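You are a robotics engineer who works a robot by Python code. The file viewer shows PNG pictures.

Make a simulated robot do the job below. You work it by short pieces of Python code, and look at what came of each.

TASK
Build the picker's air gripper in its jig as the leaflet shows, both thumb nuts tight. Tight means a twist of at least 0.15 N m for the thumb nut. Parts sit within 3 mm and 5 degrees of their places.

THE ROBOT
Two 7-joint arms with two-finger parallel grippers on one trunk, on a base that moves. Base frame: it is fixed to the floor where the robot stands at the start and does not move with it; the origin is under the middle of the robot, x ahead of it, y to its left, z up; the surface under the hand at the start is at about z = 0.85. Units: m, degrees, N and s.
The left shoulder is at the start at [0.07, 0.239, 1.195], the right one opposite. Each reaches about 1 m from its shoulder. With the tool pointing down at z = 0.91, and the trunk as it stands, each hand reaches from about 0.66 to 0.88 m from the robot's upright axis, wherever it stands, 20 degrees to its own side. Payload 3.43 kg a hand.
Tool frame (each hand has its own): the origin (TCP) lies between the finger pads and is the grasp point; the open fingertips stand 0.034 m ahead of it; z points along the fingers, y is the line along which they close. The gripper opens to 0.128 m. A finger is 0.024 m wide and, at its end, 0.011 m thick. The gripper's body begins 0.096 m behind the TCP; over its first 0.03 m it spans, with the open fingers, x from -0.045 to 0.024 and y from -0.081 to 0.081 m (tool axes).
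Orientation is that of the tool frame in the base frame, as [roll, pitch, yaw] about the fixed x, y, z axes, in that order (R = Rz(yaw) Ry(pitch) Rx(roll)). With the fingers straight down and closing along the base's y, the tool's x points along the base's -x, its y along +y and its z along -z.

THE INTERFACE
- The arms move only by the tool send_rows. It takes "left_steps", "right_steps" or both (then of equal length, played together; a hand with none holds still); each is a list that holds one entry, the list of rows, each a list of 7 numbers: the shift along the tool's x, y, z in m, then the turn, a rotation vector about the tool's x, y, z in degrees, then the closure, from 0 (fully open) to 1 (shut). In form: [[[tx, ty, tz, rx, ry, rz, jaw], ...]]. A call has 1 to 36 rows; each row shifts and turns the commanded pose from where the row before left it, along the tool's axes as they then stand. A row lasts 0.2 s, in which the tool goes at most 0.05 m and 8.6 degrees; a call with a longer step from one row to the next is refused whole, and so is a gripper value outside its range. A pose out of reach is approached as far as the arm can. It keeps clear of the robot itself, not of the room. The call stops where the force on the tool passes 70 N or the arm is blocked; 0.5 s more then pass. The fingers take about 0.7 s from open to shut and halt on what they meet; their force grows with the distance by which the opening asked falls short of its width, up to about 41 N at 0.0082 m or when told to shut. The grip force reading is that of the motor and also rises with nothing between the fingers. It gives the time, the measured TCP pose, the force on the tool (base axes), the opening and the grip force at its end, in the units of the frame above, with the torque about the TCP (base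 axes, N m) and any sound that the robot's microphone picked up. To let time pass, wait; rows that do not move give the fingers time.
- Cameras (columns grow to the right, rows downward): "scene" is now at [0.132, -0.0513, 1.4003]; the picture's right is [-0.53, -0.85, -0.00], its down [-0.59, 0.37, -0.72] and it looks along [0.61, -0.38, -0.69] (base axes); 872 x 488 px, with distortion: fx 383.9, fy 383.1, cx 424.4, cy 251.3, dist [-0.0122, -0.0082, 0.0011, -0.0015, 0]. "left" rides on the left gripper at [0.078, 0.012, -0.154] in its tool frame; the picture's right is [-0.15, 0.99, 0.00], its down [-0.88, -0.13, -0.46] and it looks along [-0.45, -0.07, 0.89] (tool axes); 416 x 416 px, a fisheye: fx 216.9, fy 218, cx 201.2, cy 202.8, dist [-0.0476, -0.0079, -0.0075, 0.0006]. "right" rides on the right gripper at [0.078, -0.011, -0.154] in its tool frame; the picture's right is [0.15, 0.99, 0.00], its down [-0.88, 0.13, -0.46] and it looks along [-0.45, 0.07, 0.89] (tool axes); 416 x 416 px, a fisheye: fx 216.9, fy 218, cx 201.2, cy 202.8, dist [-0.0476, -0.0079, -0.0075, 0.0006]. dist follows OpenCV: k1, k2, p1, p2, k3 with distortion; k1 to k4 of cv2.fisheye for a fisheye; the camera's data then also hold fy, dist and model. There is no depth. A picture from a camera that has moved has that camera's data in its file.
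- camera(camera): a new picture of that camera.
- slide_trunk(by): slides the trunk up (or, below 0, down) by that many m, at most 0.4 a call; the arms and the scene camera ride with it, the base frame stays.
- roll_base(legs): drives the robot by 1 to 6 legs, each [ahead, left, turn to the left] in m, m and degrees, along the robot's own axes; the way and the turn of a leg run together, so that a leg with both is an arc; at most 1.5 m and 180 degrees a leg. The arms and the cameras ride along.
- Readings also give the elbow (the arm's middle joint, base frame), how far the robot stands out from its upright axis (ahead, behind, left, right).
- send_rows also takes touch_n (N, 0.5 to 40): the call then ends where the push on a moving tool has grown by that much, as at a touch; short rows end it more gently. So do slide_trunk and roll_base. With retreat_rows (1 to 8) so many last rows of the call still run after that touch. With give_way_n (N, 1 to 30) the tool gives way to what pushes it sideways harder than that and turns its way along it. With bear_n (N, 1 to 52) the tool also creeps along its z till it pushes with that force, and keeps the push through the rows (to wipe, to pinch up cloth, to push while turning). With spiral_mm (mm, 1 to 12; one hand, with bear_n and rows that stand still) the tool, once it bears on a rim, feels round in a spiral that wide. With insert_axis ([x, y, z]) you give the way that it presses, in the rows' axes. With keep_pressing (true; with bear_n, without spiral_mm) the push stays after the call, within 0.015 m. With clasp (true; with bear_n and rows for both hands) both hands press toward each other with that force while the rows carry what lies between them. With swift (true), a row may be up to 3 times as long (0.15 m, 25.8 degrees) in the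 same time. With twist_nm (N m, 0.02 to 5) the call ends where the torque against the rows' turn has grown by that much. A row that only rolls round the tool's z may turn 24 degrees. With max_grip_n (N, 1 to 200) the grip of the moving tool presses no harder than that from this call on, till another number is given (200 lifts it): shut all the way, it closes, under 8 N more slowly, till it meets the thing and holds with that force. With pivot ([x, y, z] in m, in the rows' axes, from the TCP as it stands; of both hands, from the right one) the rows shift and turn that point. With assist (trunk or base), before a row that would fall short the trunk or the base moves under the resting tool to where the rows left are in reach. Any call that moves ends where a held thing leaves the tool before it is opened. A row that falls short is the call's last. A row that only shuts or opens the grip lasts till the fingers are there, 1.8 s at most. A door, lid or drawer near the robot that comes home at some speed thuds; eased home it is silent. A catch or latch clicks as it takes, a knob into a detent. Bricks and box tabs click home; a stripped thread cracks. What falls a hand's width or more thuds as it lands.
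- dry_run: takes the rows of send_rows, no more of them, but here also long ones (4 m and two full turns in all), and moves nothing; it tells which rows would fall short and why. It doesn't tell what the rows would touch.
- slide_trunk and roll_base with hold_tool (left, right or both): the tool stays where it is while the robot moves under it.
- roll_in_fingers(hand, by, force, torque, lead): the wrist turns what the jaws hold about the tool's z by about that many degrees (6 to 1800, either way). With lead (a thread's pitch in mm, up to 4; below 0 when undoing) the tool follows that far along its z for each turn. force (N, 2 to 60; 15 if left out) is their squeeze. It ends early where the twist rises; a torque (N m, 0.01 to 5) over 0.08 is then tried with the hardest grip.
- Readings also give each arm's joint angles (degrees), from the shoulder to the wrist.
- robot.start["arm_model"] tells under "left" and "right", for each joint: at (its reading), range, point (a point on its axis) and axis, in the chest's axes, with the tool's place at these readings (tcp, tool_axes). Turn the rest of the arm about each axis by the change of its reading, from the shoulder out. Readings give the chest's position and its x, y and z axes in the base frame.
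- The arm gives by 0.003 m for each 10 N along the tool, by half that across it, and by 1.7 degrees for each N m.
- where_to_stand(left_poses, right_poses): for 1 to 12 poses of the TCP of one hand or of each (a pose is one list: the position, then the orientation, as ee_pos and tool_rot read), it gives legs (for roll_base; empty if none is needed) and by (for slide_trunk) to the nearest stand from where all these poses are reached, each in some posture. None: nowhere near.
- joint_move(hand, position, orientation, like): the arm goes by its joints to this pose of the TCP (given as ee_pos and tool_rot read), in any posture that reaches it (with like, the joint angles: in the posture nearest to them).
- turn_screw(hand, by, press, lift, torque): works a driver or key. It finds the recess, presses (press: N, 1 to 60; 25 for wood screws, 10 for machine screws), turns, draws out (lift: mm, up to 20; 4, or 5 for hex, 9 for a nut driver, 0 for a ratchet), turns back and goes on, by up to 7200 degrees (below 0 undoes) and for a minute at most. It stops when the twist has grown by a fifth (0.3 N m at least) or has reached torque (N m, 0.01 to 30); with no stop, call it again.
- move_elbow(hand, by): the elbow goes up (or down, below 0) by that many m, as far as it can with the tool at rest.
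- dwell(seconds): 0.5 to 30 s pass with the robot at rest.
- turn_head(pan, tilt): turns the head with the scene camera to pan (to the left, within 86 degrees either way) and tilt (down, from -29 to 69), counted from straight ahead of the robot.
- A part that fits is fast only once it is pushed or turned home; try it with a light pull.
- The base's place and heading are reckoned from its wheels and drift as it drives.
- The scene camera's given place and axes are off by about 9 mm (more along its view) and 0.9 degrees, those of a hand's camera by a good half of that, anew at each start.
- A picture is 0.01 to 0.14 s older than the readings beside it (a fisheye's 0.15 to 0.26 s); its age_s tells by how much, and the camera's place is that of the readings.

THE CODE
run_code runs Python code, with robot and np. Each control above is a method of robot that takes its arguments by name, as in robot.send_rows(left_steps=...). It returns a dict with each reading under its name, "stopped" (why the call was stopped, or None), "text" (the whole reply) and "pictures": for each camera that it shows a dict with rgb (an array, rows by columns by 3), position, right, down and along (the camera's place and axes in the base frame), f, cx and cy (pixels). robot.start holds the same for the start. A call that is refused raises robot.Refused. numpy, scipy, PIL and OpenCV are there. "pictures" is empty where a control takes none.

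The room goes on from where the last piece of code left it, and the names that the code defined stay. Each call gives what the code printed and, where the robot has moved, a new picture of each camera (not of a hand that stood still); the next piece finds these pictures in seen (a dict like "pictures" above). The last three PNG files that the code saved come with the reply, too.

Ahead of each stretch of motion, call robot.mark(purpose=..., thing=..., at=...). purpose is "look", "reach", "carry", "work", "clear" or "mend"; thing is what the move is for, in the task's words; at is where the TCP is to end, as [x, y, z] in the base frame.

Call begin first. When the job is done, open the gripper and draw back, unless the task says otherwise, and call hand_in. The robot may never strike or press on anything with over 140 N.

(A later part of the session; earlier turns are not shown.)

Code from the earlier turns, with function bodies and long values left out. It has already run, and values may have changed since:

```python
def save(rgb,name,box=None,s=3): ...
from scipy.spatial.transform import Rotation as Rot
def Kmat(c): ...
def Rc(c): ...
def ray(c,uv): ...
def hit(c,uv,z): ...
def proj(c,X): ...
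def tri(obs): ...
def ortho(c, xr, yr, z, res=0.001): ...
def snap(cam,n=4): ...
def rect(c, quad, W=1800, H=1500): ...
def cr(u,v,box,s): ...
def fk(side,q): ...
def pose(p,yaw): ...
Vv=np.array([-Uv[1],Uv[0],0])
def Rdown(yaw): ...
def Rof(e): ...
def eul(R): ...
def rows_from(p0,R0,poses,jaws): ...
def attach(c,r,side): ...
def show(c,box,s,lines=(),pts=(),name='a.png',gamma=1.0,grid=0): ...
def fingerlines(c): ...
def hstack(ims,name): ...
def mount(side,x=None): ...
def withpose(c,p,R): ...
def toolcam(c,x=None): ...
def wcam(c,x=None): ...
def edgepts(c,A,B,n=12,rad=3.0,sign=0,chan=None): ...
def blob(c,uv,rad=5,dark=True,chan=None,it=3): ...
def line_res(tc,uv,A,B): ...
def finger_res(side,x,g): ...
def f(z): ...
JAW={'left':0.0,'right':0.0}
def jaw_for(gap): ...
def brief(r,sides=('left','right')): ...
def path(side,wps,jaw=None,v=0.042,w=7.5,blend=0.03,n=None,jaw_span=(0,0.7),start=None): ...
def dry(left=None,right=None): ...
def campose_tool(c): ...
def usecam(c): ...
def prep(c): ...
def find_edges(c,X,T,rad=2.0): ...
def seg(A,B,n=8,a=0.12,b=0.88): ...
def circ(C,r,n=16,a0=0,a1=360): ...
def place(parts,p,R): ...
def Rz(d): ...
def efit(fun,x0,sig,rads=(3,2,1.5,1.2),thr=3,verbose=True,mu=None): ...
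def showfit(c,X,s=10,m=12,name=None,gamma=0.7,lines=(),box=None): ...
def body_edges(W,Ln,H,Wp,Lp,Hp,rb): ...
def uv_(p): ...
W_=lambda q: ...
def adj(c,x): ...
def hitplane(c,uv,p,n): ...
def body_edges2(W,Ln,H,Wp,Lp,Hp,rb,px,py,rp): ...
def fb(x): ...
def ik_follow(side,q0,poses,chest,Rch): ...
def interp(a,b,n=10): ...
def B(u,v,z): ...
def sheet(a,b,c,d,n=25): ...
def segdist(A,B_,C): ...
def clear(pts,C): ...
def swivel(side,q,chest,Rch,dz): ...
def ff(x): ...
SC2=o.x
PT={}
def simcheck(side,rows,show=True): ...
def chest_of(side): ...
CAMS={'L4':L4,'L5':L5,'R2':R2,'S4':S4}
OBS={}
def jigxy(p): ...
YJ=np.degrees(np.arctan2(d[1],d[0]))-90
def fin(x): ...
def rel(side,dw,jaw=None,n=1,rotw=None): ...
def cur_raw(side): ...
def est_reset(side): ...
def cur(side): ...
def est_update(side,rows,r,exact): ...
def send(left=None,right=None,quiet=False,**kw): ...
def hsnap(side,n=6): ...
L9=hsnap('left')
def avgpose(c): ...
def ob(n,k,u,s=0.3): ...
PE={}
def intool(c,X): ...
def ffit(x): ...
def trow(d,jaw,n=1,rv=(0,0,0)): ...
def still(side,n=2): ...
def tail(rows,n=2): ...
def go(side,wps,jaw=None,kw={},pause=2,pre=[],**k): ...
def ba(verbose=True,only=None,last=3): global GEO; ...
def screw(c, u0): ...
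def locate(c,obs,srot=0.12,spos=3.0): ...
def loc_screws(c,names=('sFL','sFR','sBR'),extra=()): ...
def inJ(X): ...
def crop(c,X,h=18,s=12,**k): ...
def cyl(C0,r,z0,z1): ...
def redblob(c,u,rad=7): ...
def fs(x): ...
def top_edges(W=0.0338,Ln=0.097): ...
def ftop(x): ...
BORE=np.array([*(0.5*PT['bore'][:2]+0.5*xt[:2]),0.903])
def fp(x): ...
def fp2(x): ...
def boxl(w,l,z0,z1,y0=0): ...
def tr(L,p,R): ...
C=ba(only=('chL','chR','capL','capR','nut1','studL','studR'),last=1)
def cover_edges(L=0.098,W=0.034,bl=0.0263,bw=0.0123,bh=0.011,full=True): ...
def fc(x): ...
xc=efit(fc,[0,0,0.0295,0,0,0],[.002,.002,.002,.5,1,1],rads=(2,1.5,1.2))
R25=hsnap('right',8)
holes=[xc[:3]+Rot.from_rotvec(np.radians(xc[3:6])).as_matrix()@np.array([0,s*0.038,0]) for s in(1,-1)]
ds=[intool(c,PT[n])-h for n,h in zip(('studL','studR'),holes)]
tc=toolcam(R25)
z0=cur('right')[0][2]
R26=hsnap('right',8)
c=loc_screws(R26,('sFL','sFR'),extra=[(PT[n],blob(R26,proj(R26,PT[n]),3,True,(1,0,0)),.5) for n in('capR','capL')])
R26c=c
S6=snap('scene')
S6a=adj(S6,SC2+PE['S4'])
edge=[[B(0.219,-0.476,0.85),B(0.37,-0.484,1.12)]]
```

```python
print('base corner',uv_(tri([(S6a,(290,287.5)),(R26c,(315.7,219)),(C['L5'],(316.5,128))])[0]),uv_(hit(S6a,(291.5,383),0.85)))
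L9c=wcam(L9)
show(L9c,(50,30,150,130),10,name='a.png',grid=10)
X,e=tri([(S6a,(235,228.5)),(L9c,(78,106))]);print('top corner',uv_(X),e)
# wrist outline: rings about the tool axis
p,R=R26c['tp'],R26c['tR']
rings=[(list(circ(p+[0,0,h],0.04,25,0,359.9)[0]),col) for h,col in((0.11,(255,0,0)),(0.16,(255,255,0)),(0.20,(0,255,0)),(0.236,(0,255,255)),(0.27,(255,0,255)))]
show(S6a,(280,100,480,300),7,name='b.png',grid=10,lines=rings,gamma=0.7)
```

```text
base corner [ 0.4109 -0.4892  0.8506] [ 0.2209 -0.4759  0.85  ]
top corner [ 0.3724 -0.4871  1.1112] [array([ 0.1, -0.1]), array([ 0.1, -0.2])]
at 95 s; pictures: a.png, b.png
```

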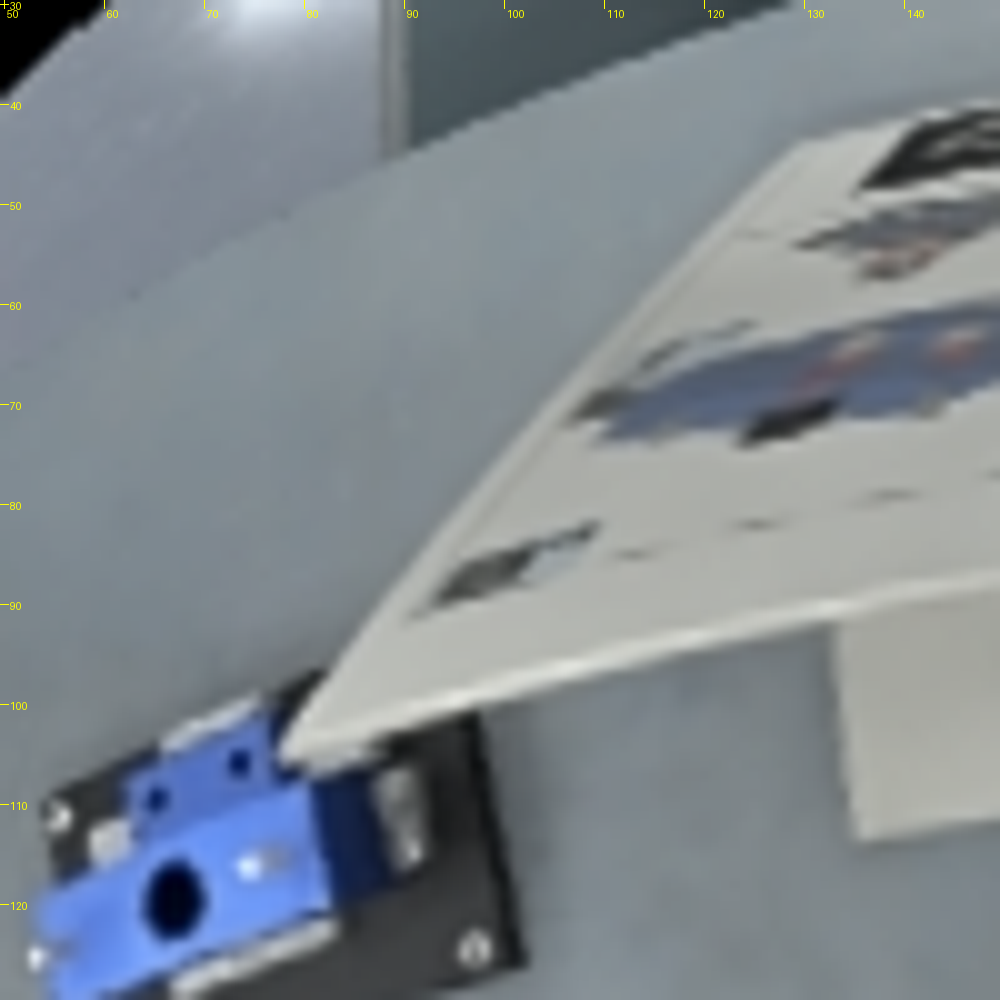

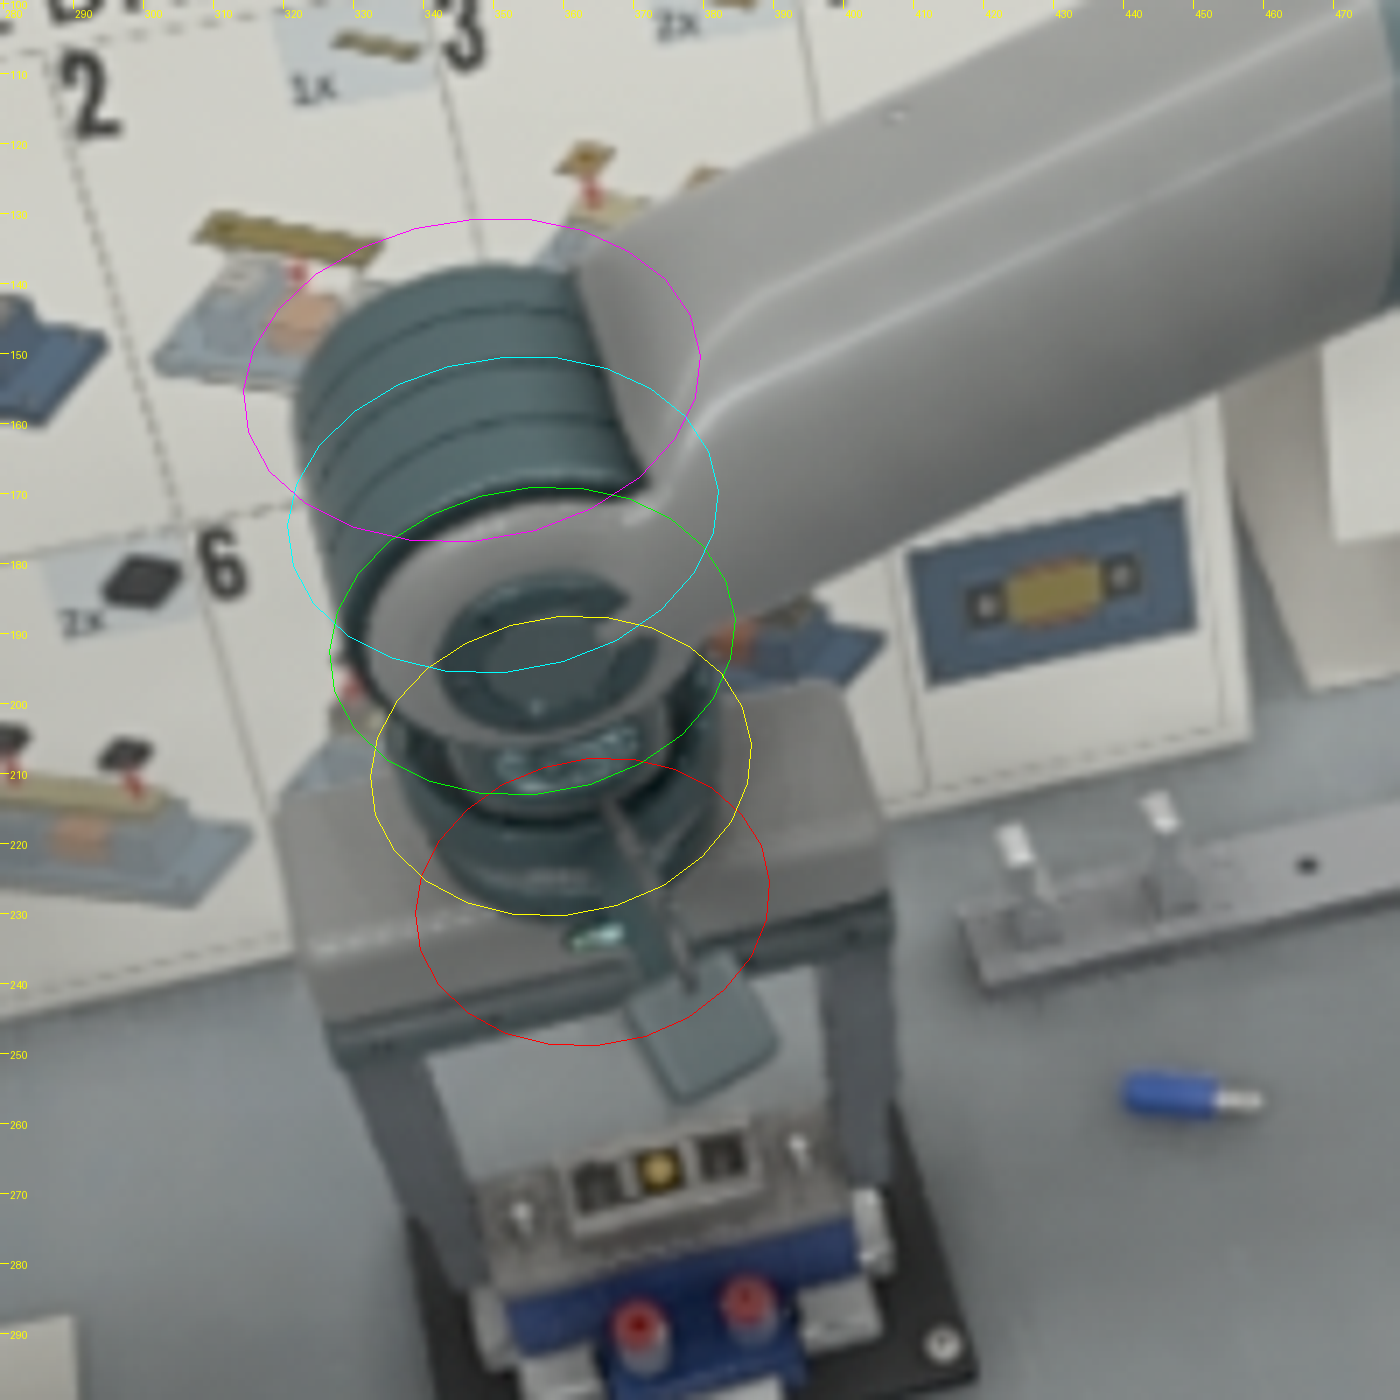

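```python
p,R=cur('right');Rn=Rdown(96)
g=np.r_[PT['nut1'][:2],0.8495+0.007+0.034]-Rn@np.array([-0.0075,0,0])
robot.mark(purpose='reach',thing='first thumb nut',at=[float(x) for x in g])
j=jaw_for(0.108);JAW['right']=j
r=go('right',[(p+[0,0,0.035],R),(B(0.345,-0.605,0.985),Rn),(g+[0,0,0.055],Rn),(g,Rn)],pre=[[0,0,0,0,0,0,j]],jaw=jaw_for(0.036),jaw_span=(0.2,0.6),blend=0.025,v=0.036,w=8,pause=3)
R27=hsnap('right',8)
show(R27,(165,160,245,230),16,name='a.png',grid=10,gamma=0.5,pts=[PT['nut1']])
show(R27,(90,40,290,190),8,name='b.png',grid=10,gamma=0.7,pts=[PT[n] for n in('sFL','sBL','studL','capL','capR','studR')])
```

```text
t 100.1 stopped None
right p [0.4113, -0.4808, 0.8923] rot [179.9, 0.4, -84.3] F [-0.4, -0.5, -0.3] T [0.01, -0.01, -0.02] gap 0.0358 gf 0.1 
   q [77.3, -0.8, -114.7, 93.6, 74.2, -66.6, 13.4] elbow [0.4749, -0.7846, 1.2714]
  >> right joints allow a turn about the tool's z of: [200.0, -180.0]
   reading-expected mm [-0.3  0.5  1.6] deg [ 0.37  0.07 -0.26]
   est right [ 0.3324 -0.5386  0.8913] [179.9535   0.1811 -84.1298]
at 100 s; pictures: scene, right, a.png, b.png
```

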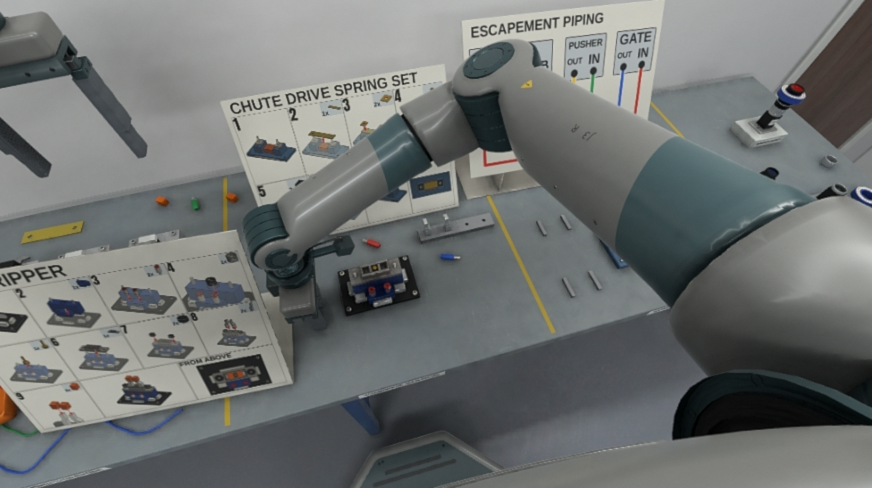

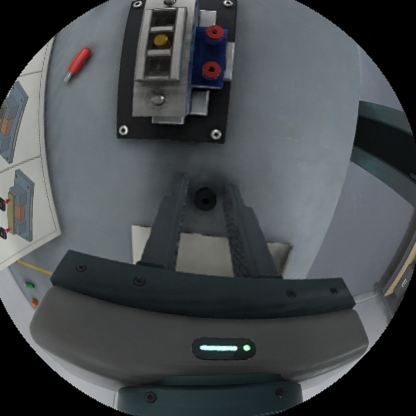

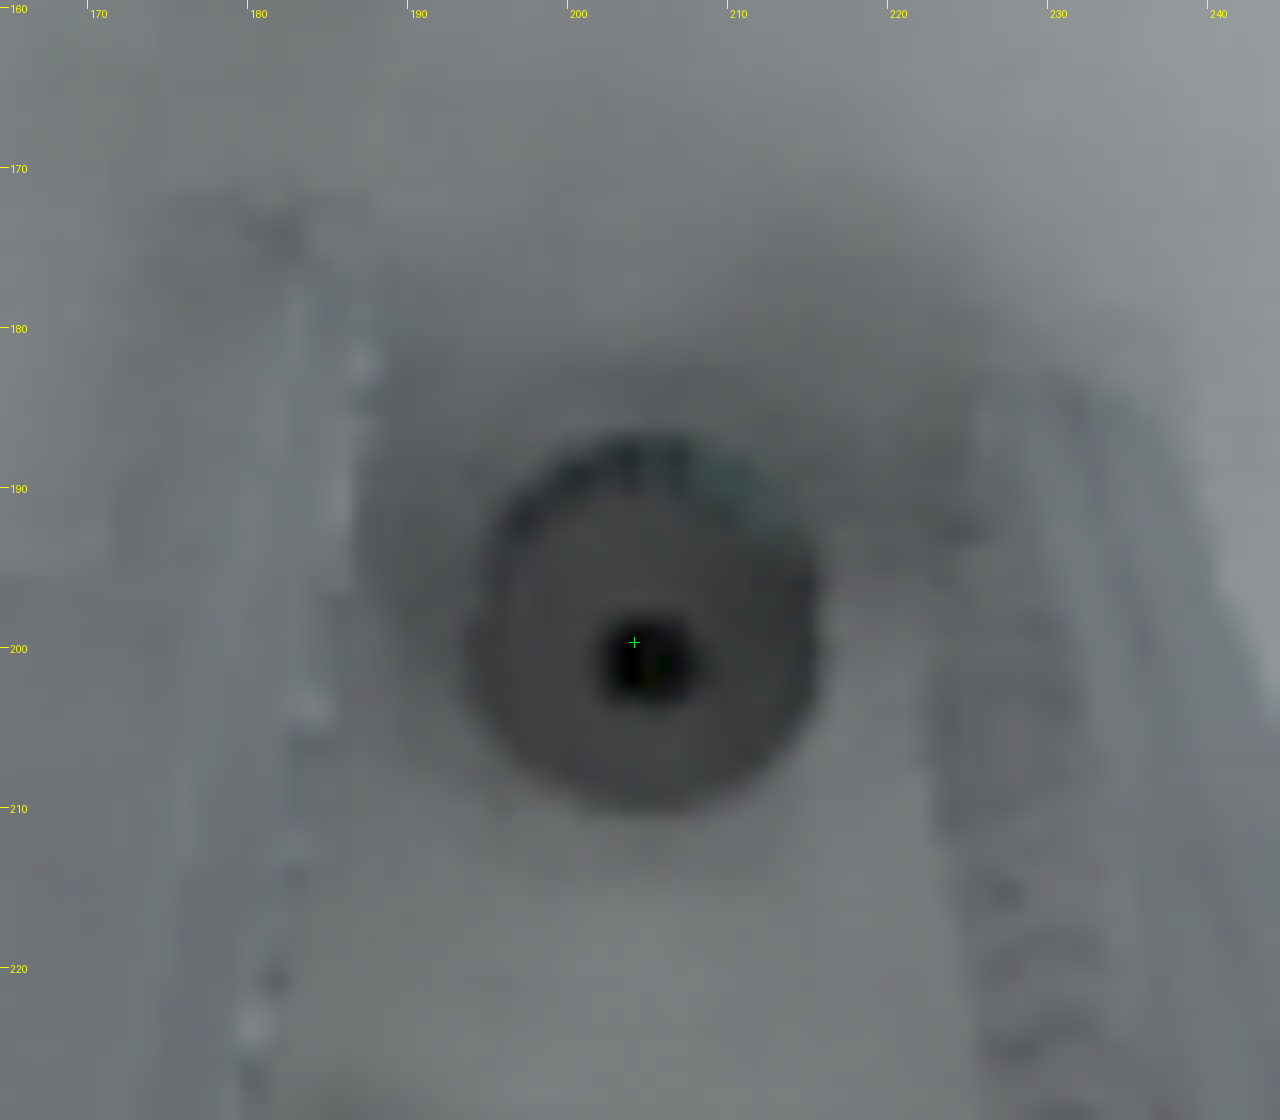

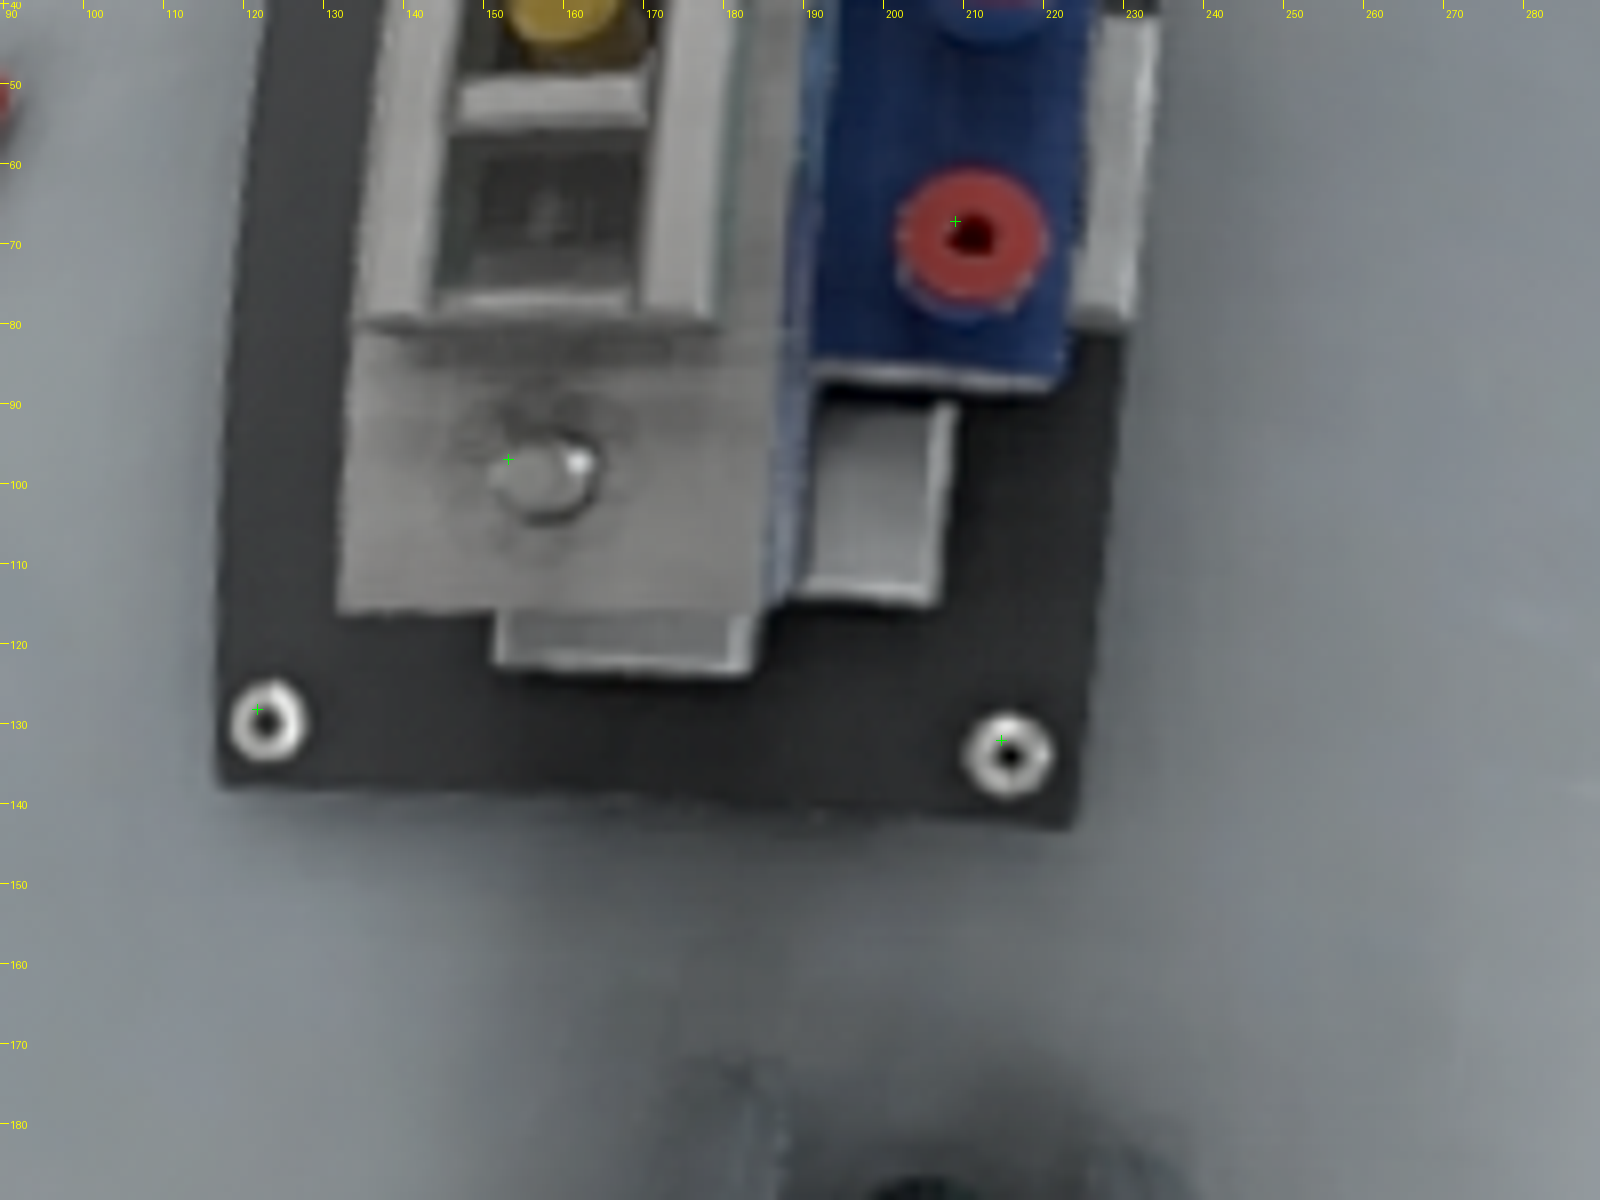

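```python
CAMS['R27']=R27
ob('sFL','R27',screw(R27,(215.6,133.9)),.25);ob('sBL','R27',screw(R27,(123.2,129.7)),.25);ob('capL','R27',(211.2,69));ob('capR','R27',blob(R27,(214,31),4,True,(1,0,0)),.4);ob('nut1','R27',blob(R27,(205.1,201),4.5),.3);ob('studL','R27',(155.3,98.7),.6)
print({n:OBS[n]['R27'][0] for n in OBS if 'R27' in OBS[n]})
CAMS['R26']=R26
for n in('sFL','sFR'):ob(n,'R26',screw(R26,proj(R26c,PT[n])),.25)
ob('capL','R26',(226.5,160.1));ob('capR','R26',(194.8,155.4));ob('nut1','R26',(314.2,165.2),.4);ob('studR','R26',(163.9,191.5),.4);ob('studL','R26',(246.4,203),.4)
ob('rod','R26',(205.9,199.2));ob('rod','R27',blob(R27,(160,39),9,False,(1,0.5,-1.5)),.5)
C=ba(only=('sFL','sBL','capL','capR','nut1','studL','studR','rod'),last=2);c=C['R27']
nt=intool(c,PT['nut1']);print('nut hole in tool',nt,'tool z',c['tp'][2])
tc=toolcam(R27)
def fn(x): return [(tc,*place([circ([0,0,nt[2]],x[2],14,85,275),circ([0,0,nt[2]+x[3]],x[2],8,-60,60)],np.array([x[0],x[1],0]),np.eye(3)))]
xn=efit(fn,[nt[0],nt[1],0.0105,0.009],[.002,.002,.001,.003],rads=(1.5,1.2),thr=1.5)
showfit(tc,fn(xn)[0][1],20,name='a.png',gamma=0.5)
```

```text
{'sFL': array([215.7645, 133.8553]), 'sBL': array([123.05  , 129.8402]), 'capL': array([211.2,  69. ]), 'capR': array([214.144,  31.418]), 'studL': array([155.3,  98.7]), 'nut1': array([205.1063, 200.8831])}
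L [-0.0948 -2.8727 -0.633   0.3831 -0.6188  0.0258] R [ 4.3288 -4.2986 -0.498   0.3463  0.1475 -0.1537]
sd [0.53 0.26 1.11 0.07 0.12 0.09 0.54 0.29 1.1  0.08 0.11 0.09]
R27 [ 0.77 -0.66  0.32 -0.01  0.01  0.  ]
R26 [-0.51 -0.02 -0.19 -0.02  0.01 -0.01]
sFL [ 0.33   -0.5951  0.862 ] [0.6 0.5 1.6] res {'S4': 0.1, 'L4': 0.1, 'L5': 0.1, 'L6': 0.0, 'L7': 0.2, 'R7': 0.2, 'R16': 0.3, 'R12': 0.1, 'R27': 0.0, 'R26': 0.1}
sBL [ 0.412  -0.594   0.8618] [0.8 0.7 2. ] res {'S4': 0.3, 'L4': 0.3, 'L5': 0.1, 'R16': 0.1, 'R27': 0.1}
capL [ 0.3406 -0.6458  0.8989] [0.6 0.4 1.4] res {'R12': 0.2, 'R16': 0.3, 'R23': 0.2, 'R27': 0.1, 'R26': 0.2}
capR [ 0.3411 -0.6757  0.899 ] [0.6 0.4 1.4] res {'R16': 0.2, 'R23': 0.1, 'R27': 0.3, 'R26': 0.1}
studR [ 0.3728 -0.6981  0.9183] [0.7 0.4 1.4] res {'R16': 0.4, 'L7': 0.3, 'R3': 0.4, 'R7': 0.4, 'R23': 0.5, 'R26': 0.1}
studL [ 0.3716 -0.6223  0.9185] [0.7 0.5 1.6] res {'R16': 0.1, 'L7': 0.4, 'R3': 0.4, 'R23': 0.5, 'R27': 0.1, 'R26': 0.1}
nut1 [ 0.3325 -0.5311  0.8622] [0.6 0.9 1.7] res {'R23': 0.2, 'L5': 0.2, 'L7': 0.4, 'R16': 0.2, 'R3': 0.1, 'R27': 0.1, 'R26': 0.2}
rod [ 0.3716 -0.6601  0.9232] [0.7 0.5 1.7] res {'R26': 0.2, 'R27': 0.4}
nut hole in tool [-0.0081  0.0009  0.0294] tool z 0.8915999211228635
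x [-0.0078  0.0007  0.0107  0.0087] 
sd [0.0002 0.0001 0.0001 0.0009] rms px 0.22 n 22 / 22
at 100 s; pictures: a.png
```

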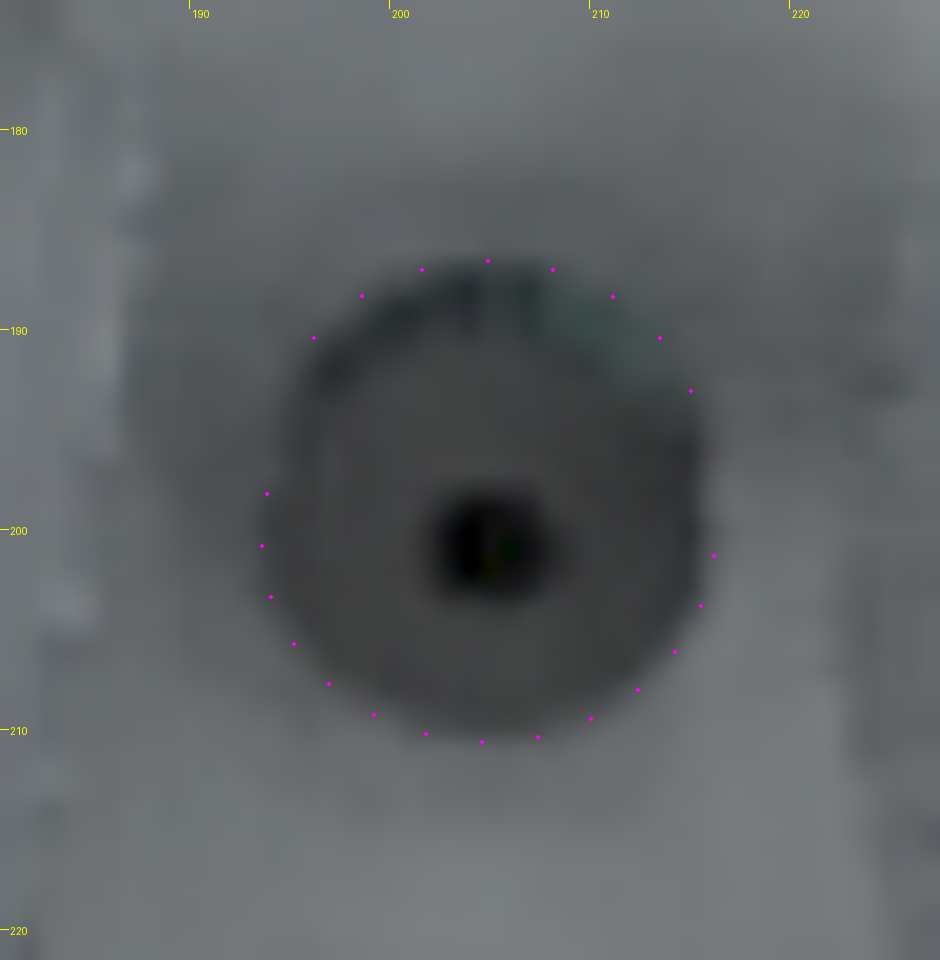

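```python
r=send(right=trow([0,0.0008,0.0013],JAW['right'])+tail(trow([0,0,0],1.0),2),max_grip_n=25)
R28=hsnap('right',8);tc=toolcam(R28)
u=blob(R28,(204.6,201.4),4.5);nt=hit(tc,u,0.0281);print(u,nt)
Rq=Rdown(YJ+90)
robot.mark(purpose='carry',thing='first thumb nut',at=[float(x) for x in PT['studR']+[0,0,0.038]])
p,R=cur('right')
hov=PT['studR']+[0,0,0.012+0.005]-Rq@nt
r=go('right',[(p+[0,0,0.03]-0.004*Vv,R),(B(0.34,-0.565,0.99),R),(hov+[0,0,0.025],Rq),(hov,Rq)],blend=0.025,v=0.034,pause=3)
R29=hsnap('right',8)
hstack([show(R28,(170,165,240,235),12,name=None,grid=10,gamma=0.55),show(R29,(170,165,240,235),12,name=None,grid=10,gamma=0.55)],'a.png')
show(R29,(120,130,300,290),8,name='b.png',grid=10,gamma=0.7,pts=[PT[n] for n in('sFR','sBR','studR','capR','sFL')])
```

```text
t 101.8 stopped None
right p [0.4109, -0.4804, 0.8914] rot [179.9, 0.2, -84.2] F [0.3, -0.2, 0.3] T [0.01, -0.02, -0.03] gap 0.0203 gf 23.8 
   q [77.1, -1.0, -114.7, 93.3, 74.4, -66.7, 13.3] elbow [0.4755, -0.7826, 1.2726]
  >> right joints allow a turn about the tool's z of: [200.0, -180.0]
   reading-expected mm [0.6 1.1 0.9] deg [-0.02  0.1  -0.07]
   est right [ 0.3318 -0.5382  0.8903] [179.9214   0.1735 -84.1524]
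[204.5656 200.7932] [-0.0074  0.0003  0.0281]
t 104.5 stopped None
right p [0.4764, -0.6403, 0.9627] rot [-179.7, 0.1, -80.4] F [-0.7, 0.0, -0.1] T [0.01, 0.01, -0.03] gap 0.0203 gf 24.2 
   q [86.0, 21.6, -114.6, 110.0, 76.2, -67.0, 1.0] elbow [0.4957, -0.9522, 1.3392]
  >> right joints allow a turn about the tool's z of: [180.0, -170.0]
   reading-expected mm [-1.4 -0.5 -1.2] deg [ 0.01 -0.3  -0.2 ]
   est right [ 0.3728 -0.7056  0.9631] [-179.924     0.0018  -80.1728]
at 105 s; pictures: scene, right, a.png, b.png
```

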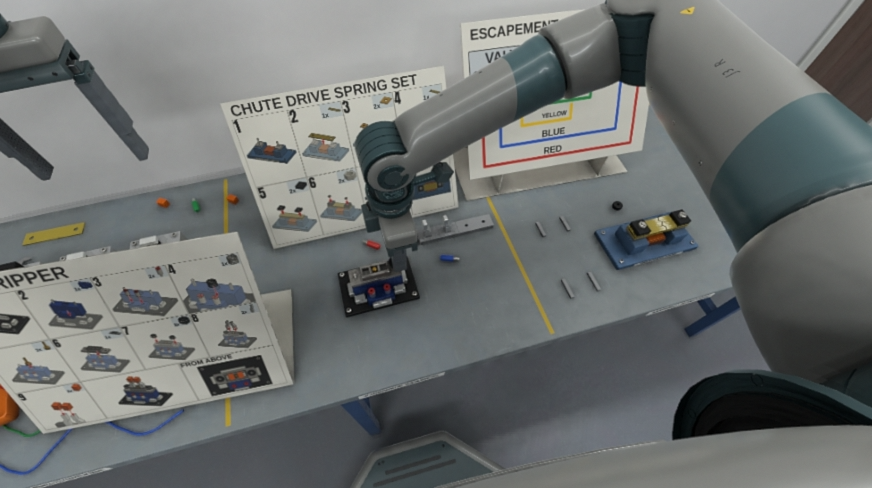

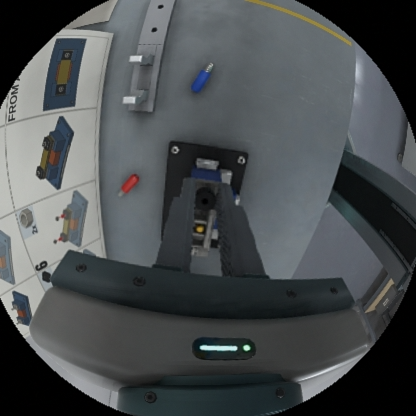

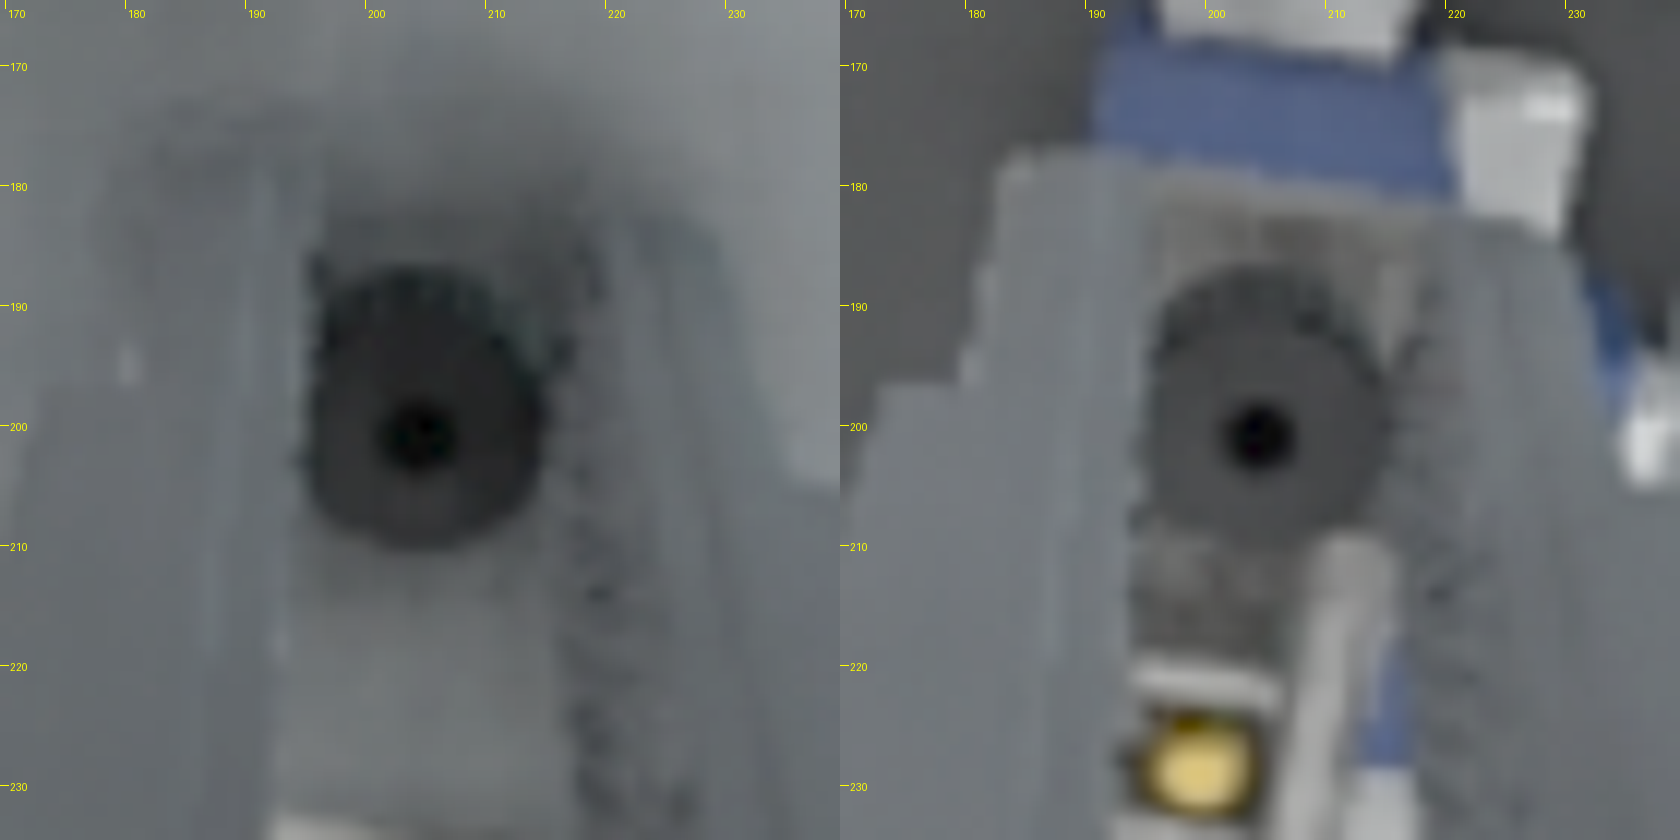

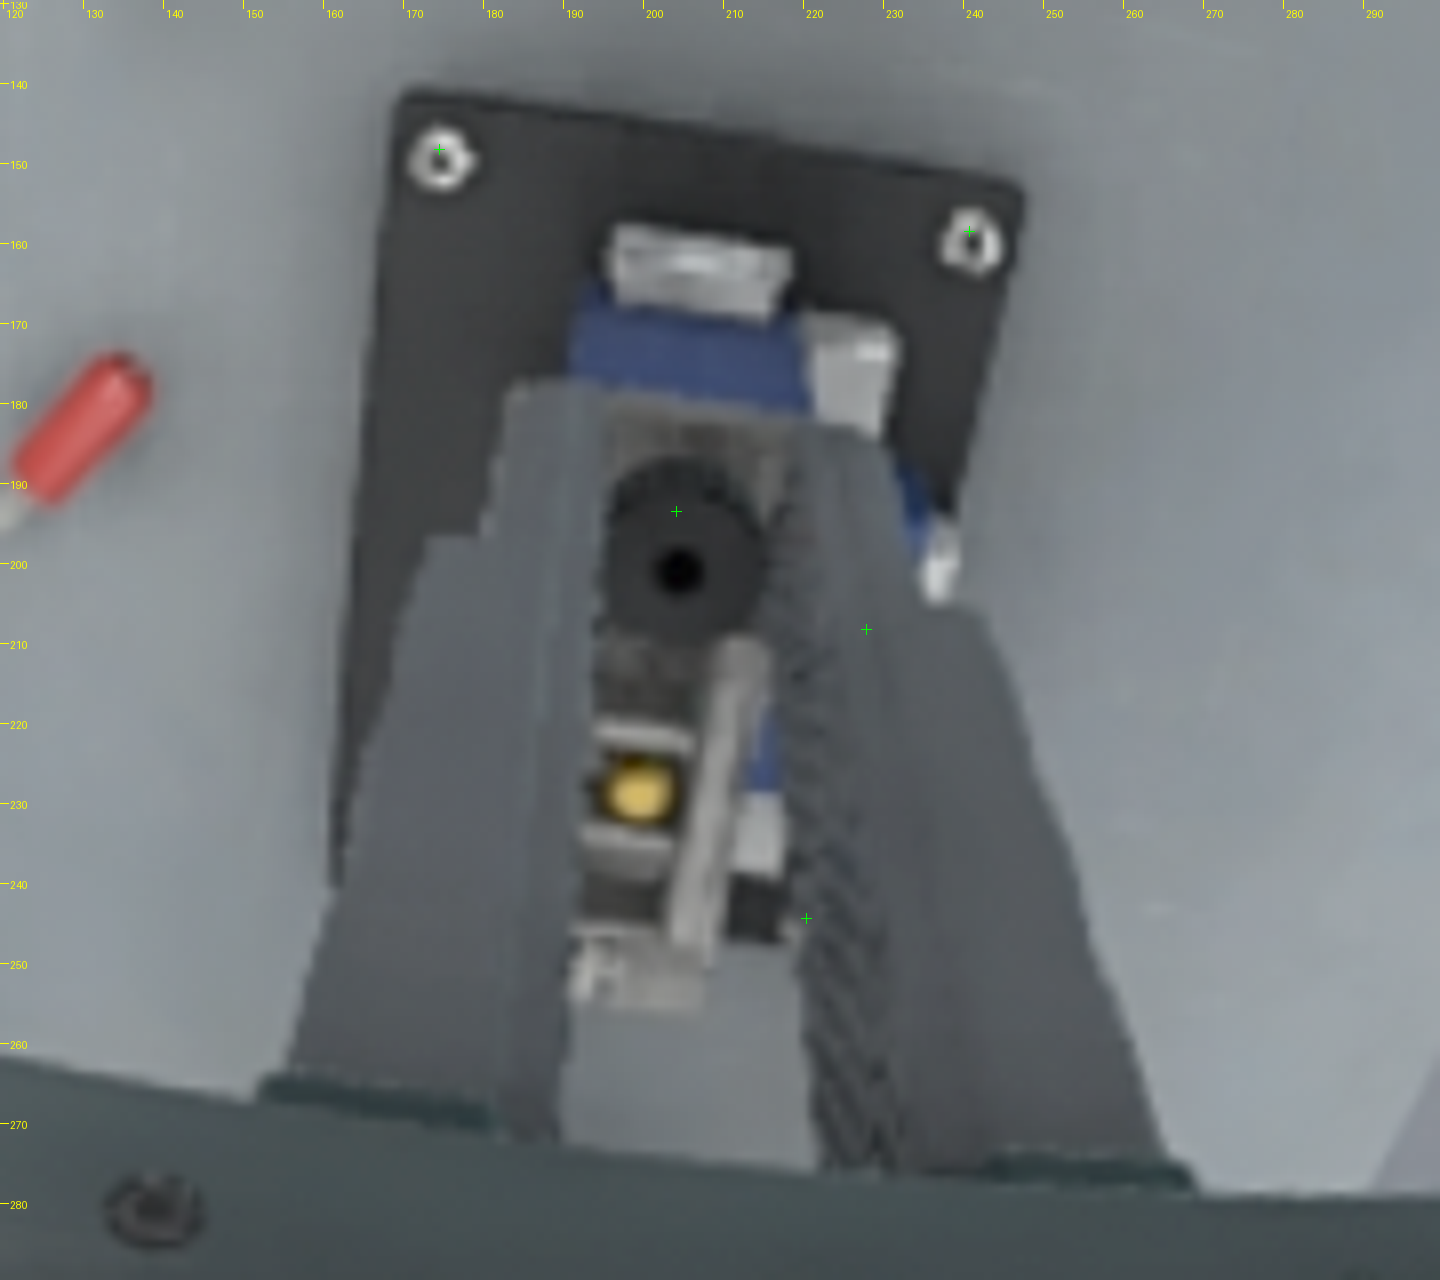

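```python
CAMS['R29']=R29
for n,u in(('sBR',(174.7,149.4)),('sFR',(241.2,159.7))):ob(n,'R29',screw(R29,u),.25)
ob('rod','R29',(199.6,228.7),.35)
for n in('j1','j2'):
    u=blob(R29,proj(R29,PT[n]),9,False);print(n,u,proj(R29,PT[n]));ob(n,'R29',u,.6)
C=ba(only=('sFR','sBR','studR','rod','j1','j2'),last=1);c=C['R29']
nt=hit(toolcam(R29),blob(R29,(204.6,200.9),4.5),intool(C['R27'],PT['nut1'])[2]-0.0011)
s=intool(c,PT['studR']);print('nut',nt,'stud',s,s-nt)
```

```text
j1 [128.8712  99.4397] [128.3812  97.9853]
j2 [135.3844  58.0768] [134.7271  56.8422]
L [ 0.1483 -2.8379 -1.1808  0.382  -0.6017  0.0309] R [ 4.5756 -4.337  -1.0573  0.3365  0.1773 -0.1412]
sd [0.52 0.26 1.11 0.07 0.12 0.09 0.53 0.28 1.1  0.07 0.11 0.08]
R29 [ 0.32 -0.79 -0.16 -0.02 -0.01 -0.  ]
sFR [ 0.3312 -0.7266  0.862 ] [0.4 0.4 1.3] res {'S4': 0.3, 'L4': 0.2, 'R2': 0.0, 'L5': 0.0, 'L6': 0.1, 'L7': 0.0, 'R3': 0.2, 'R4': 0.2, 'R5': 0.3, 'R7': 0.2, 'R16': 0.1, 'R12': 0.1, 'R23': 0.4, 'R26': 0.1, 'R29': 0.1}
sBR [ 0.413  -0.7258  0.8623] [0.5 0.4 1.3] res {'S4': 0.1, 'L4': 0.1, 'R2': 0.2, 'L5': 0.1, 'L7': 0.3, 'R3': 0.1, 'R4': 0.6, 'R5': 0.6, 'R7': 0.2, 'R16': 0.1, 'R29': 0.1}
j1 [ 0.4624 -0.7833  0.9076] [0.7 0.5 1.5] res {'S4': 0.2, 'L4': 0.0, 'L5': 0.0, 'R3': 0.1, 'R29': 0.1}
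j2 [ 0.463  -0.828   0.9072] [0.7 0.5 1.4] res {'S4': 0.1, 'L4': 0.2, 'L5': 0.2, 'R3': 0.1, 'R29': 0.3}
studR [ 0.3724 -0.698   0.919 ] [0.6 0.4 1.4] res {'R16': 0.4, 'L7': 0.3, 'R3': 0.4, 'R7': 0.4, 'R23': 0.5, 'R26': 0.1}
rod [ 0.3712 -0.6601  0.9239] [0.5 0.4 1.3] res {'R26': 0.2, 'R27': 0.4, 'R29': 0.0}
nut [-0.0072  0.0002  0.0276] stud [-0.0084  0.0005  0.044 ] [-0.0012  0.0003  0.0164]
at 105 s; pictures: none, as the robot has not moved
```

```python
z0=cur('right')[0][2]
robot.mark(purpose='work',thing='first thumb nut',at=[float(x) for x in cur('right')[0]-[0,0,0.015]])
r=send(right=trow([-0.0012,0.0003,0.001],1.0)+trow([0,0,0.015],1.0,8),touch_n=4)
print('sunk',z0-cur('right')[0][2])
def locR(c,names=('sFR','sBR'),rod=True):
    c=wcam(c);ex=[(PT['rod'],blob(c,proj(c,PT['rod']),7,False,(1,0.5,-1.5)),.4)] if rod else []
    return loc_screws(c,names,extra=ex)
R30=hsnap('right',8);c=locR(R30);print('stud - nut top',intool(c,PT['studR'])-nt,'hole px',blob(R30,(204.6,200.9),4.5))
show(R30,(160,145,250,245),13,name='a.png',grid=10,gamma=0.6)
```

```text
t 106.2 stopped stopped in row 6 (right hand): the force on the tool changed by as much as was asked; the commanded pose now lies on the row's line, as far along as the tool got
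right p [0.4765, -0.6377, 0.9578] rot [-179.7, 0.1, -80.4] F [0.1, -0.1, 0.3] T [-0.03, -0.02, -0.02] gap 0.0202 gf 23.1 
   q [85.3, 21.3, -114.7, 109.4, 75.7, -66.9, 1.1] elbow [0.4941, -0.9503, 1.3358]
  >> right joints allow a turn about the tool's z of: [180.0, -170.0]
  >> stopped in row 6 (right hand): the force on the tool changed by as much as was asked; the commanded pose now lies on the row's line, as far along as the tool got
   est right [ 0.3721 -0.7035  0.9569] [-179.7124    0.0529  -80.3312]
sunk 0.006257698961135372
   locate: shift [ 0.2 -1.4 -0.9] rot [-0.   -0.02  0.02] res [[-0.0, -0.0], [-0.0, 0.0], [0.2, -0.0]]
stud - nut top [ 0.0003 -0.0002  0.0094] hole px [204.5884 201.1921]
at 106 s; pictures: scene, right, a.png
```

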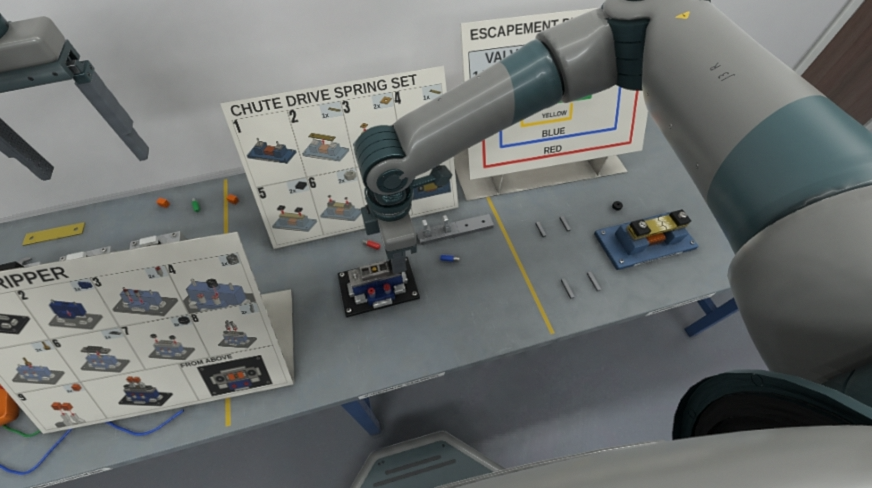

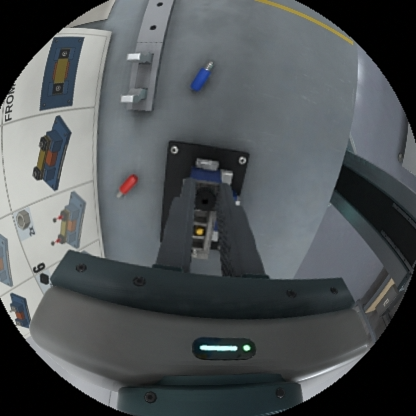

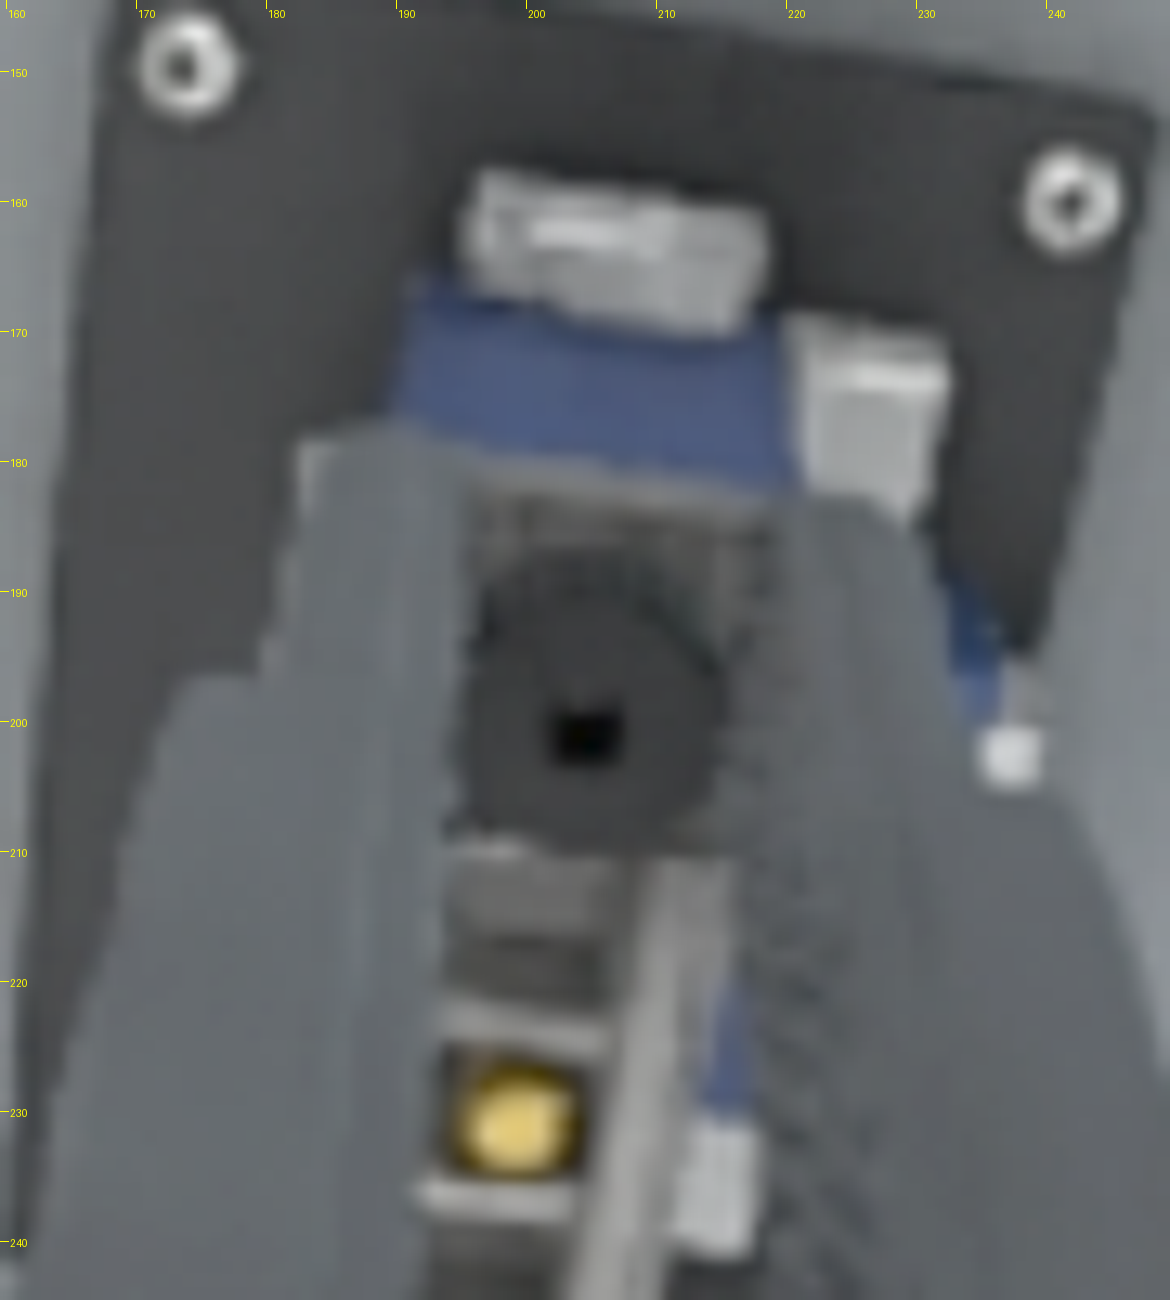

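```python
piv=[float(nt[0]),float(nt[1]),0.033]
rows=[[0,0,0,0,0,0,1.0]]*2+[[0,0,0,0,0,8.4,1.0]]*18+[[0,0,0,0,0,0,1.0]]*2
r=send(right=rows,bear_n=5,pivot=piv,twist_nm=0.15)
R31=hsnap('right',8)
show(R31,(120,120,300,270),9,name='a.png',grid=10,gamma=0.6,pts=[PT[n] for n in('sFR','sBR','sFL','sBL','capR','capL','rod')])
```

```text
t 108.2 stopped stopped in row 8 (right hand): the torque grew by the amount asked; the commanded pose is now the measured one
right p [0.4711, -0.6406, 0.9586] rot [179.9, -0.4, -115.6] F [-2.8, -5.7, 2.0] T [-0.11, 0.05, -0.03] gap 0.02 gf 22.1 
   q [81.7, 22.6, -109.9, 109.7, 74.4, -71.5, 35.2] elbow [0.4906, -0.9592, 1.3121]
  >> right joints allow a turn about the tool's z of: [160.0, -210.0]
  >> stopped in row 8 (right hand): the torque grew by the amount asked; the commanded pose is now the measured one
   est right [ 0.3667 -0.7052  0.9577] [ 179.8762   -0.4639 -115.4803]
at 108 s; pictures: scene, right, a.png
```

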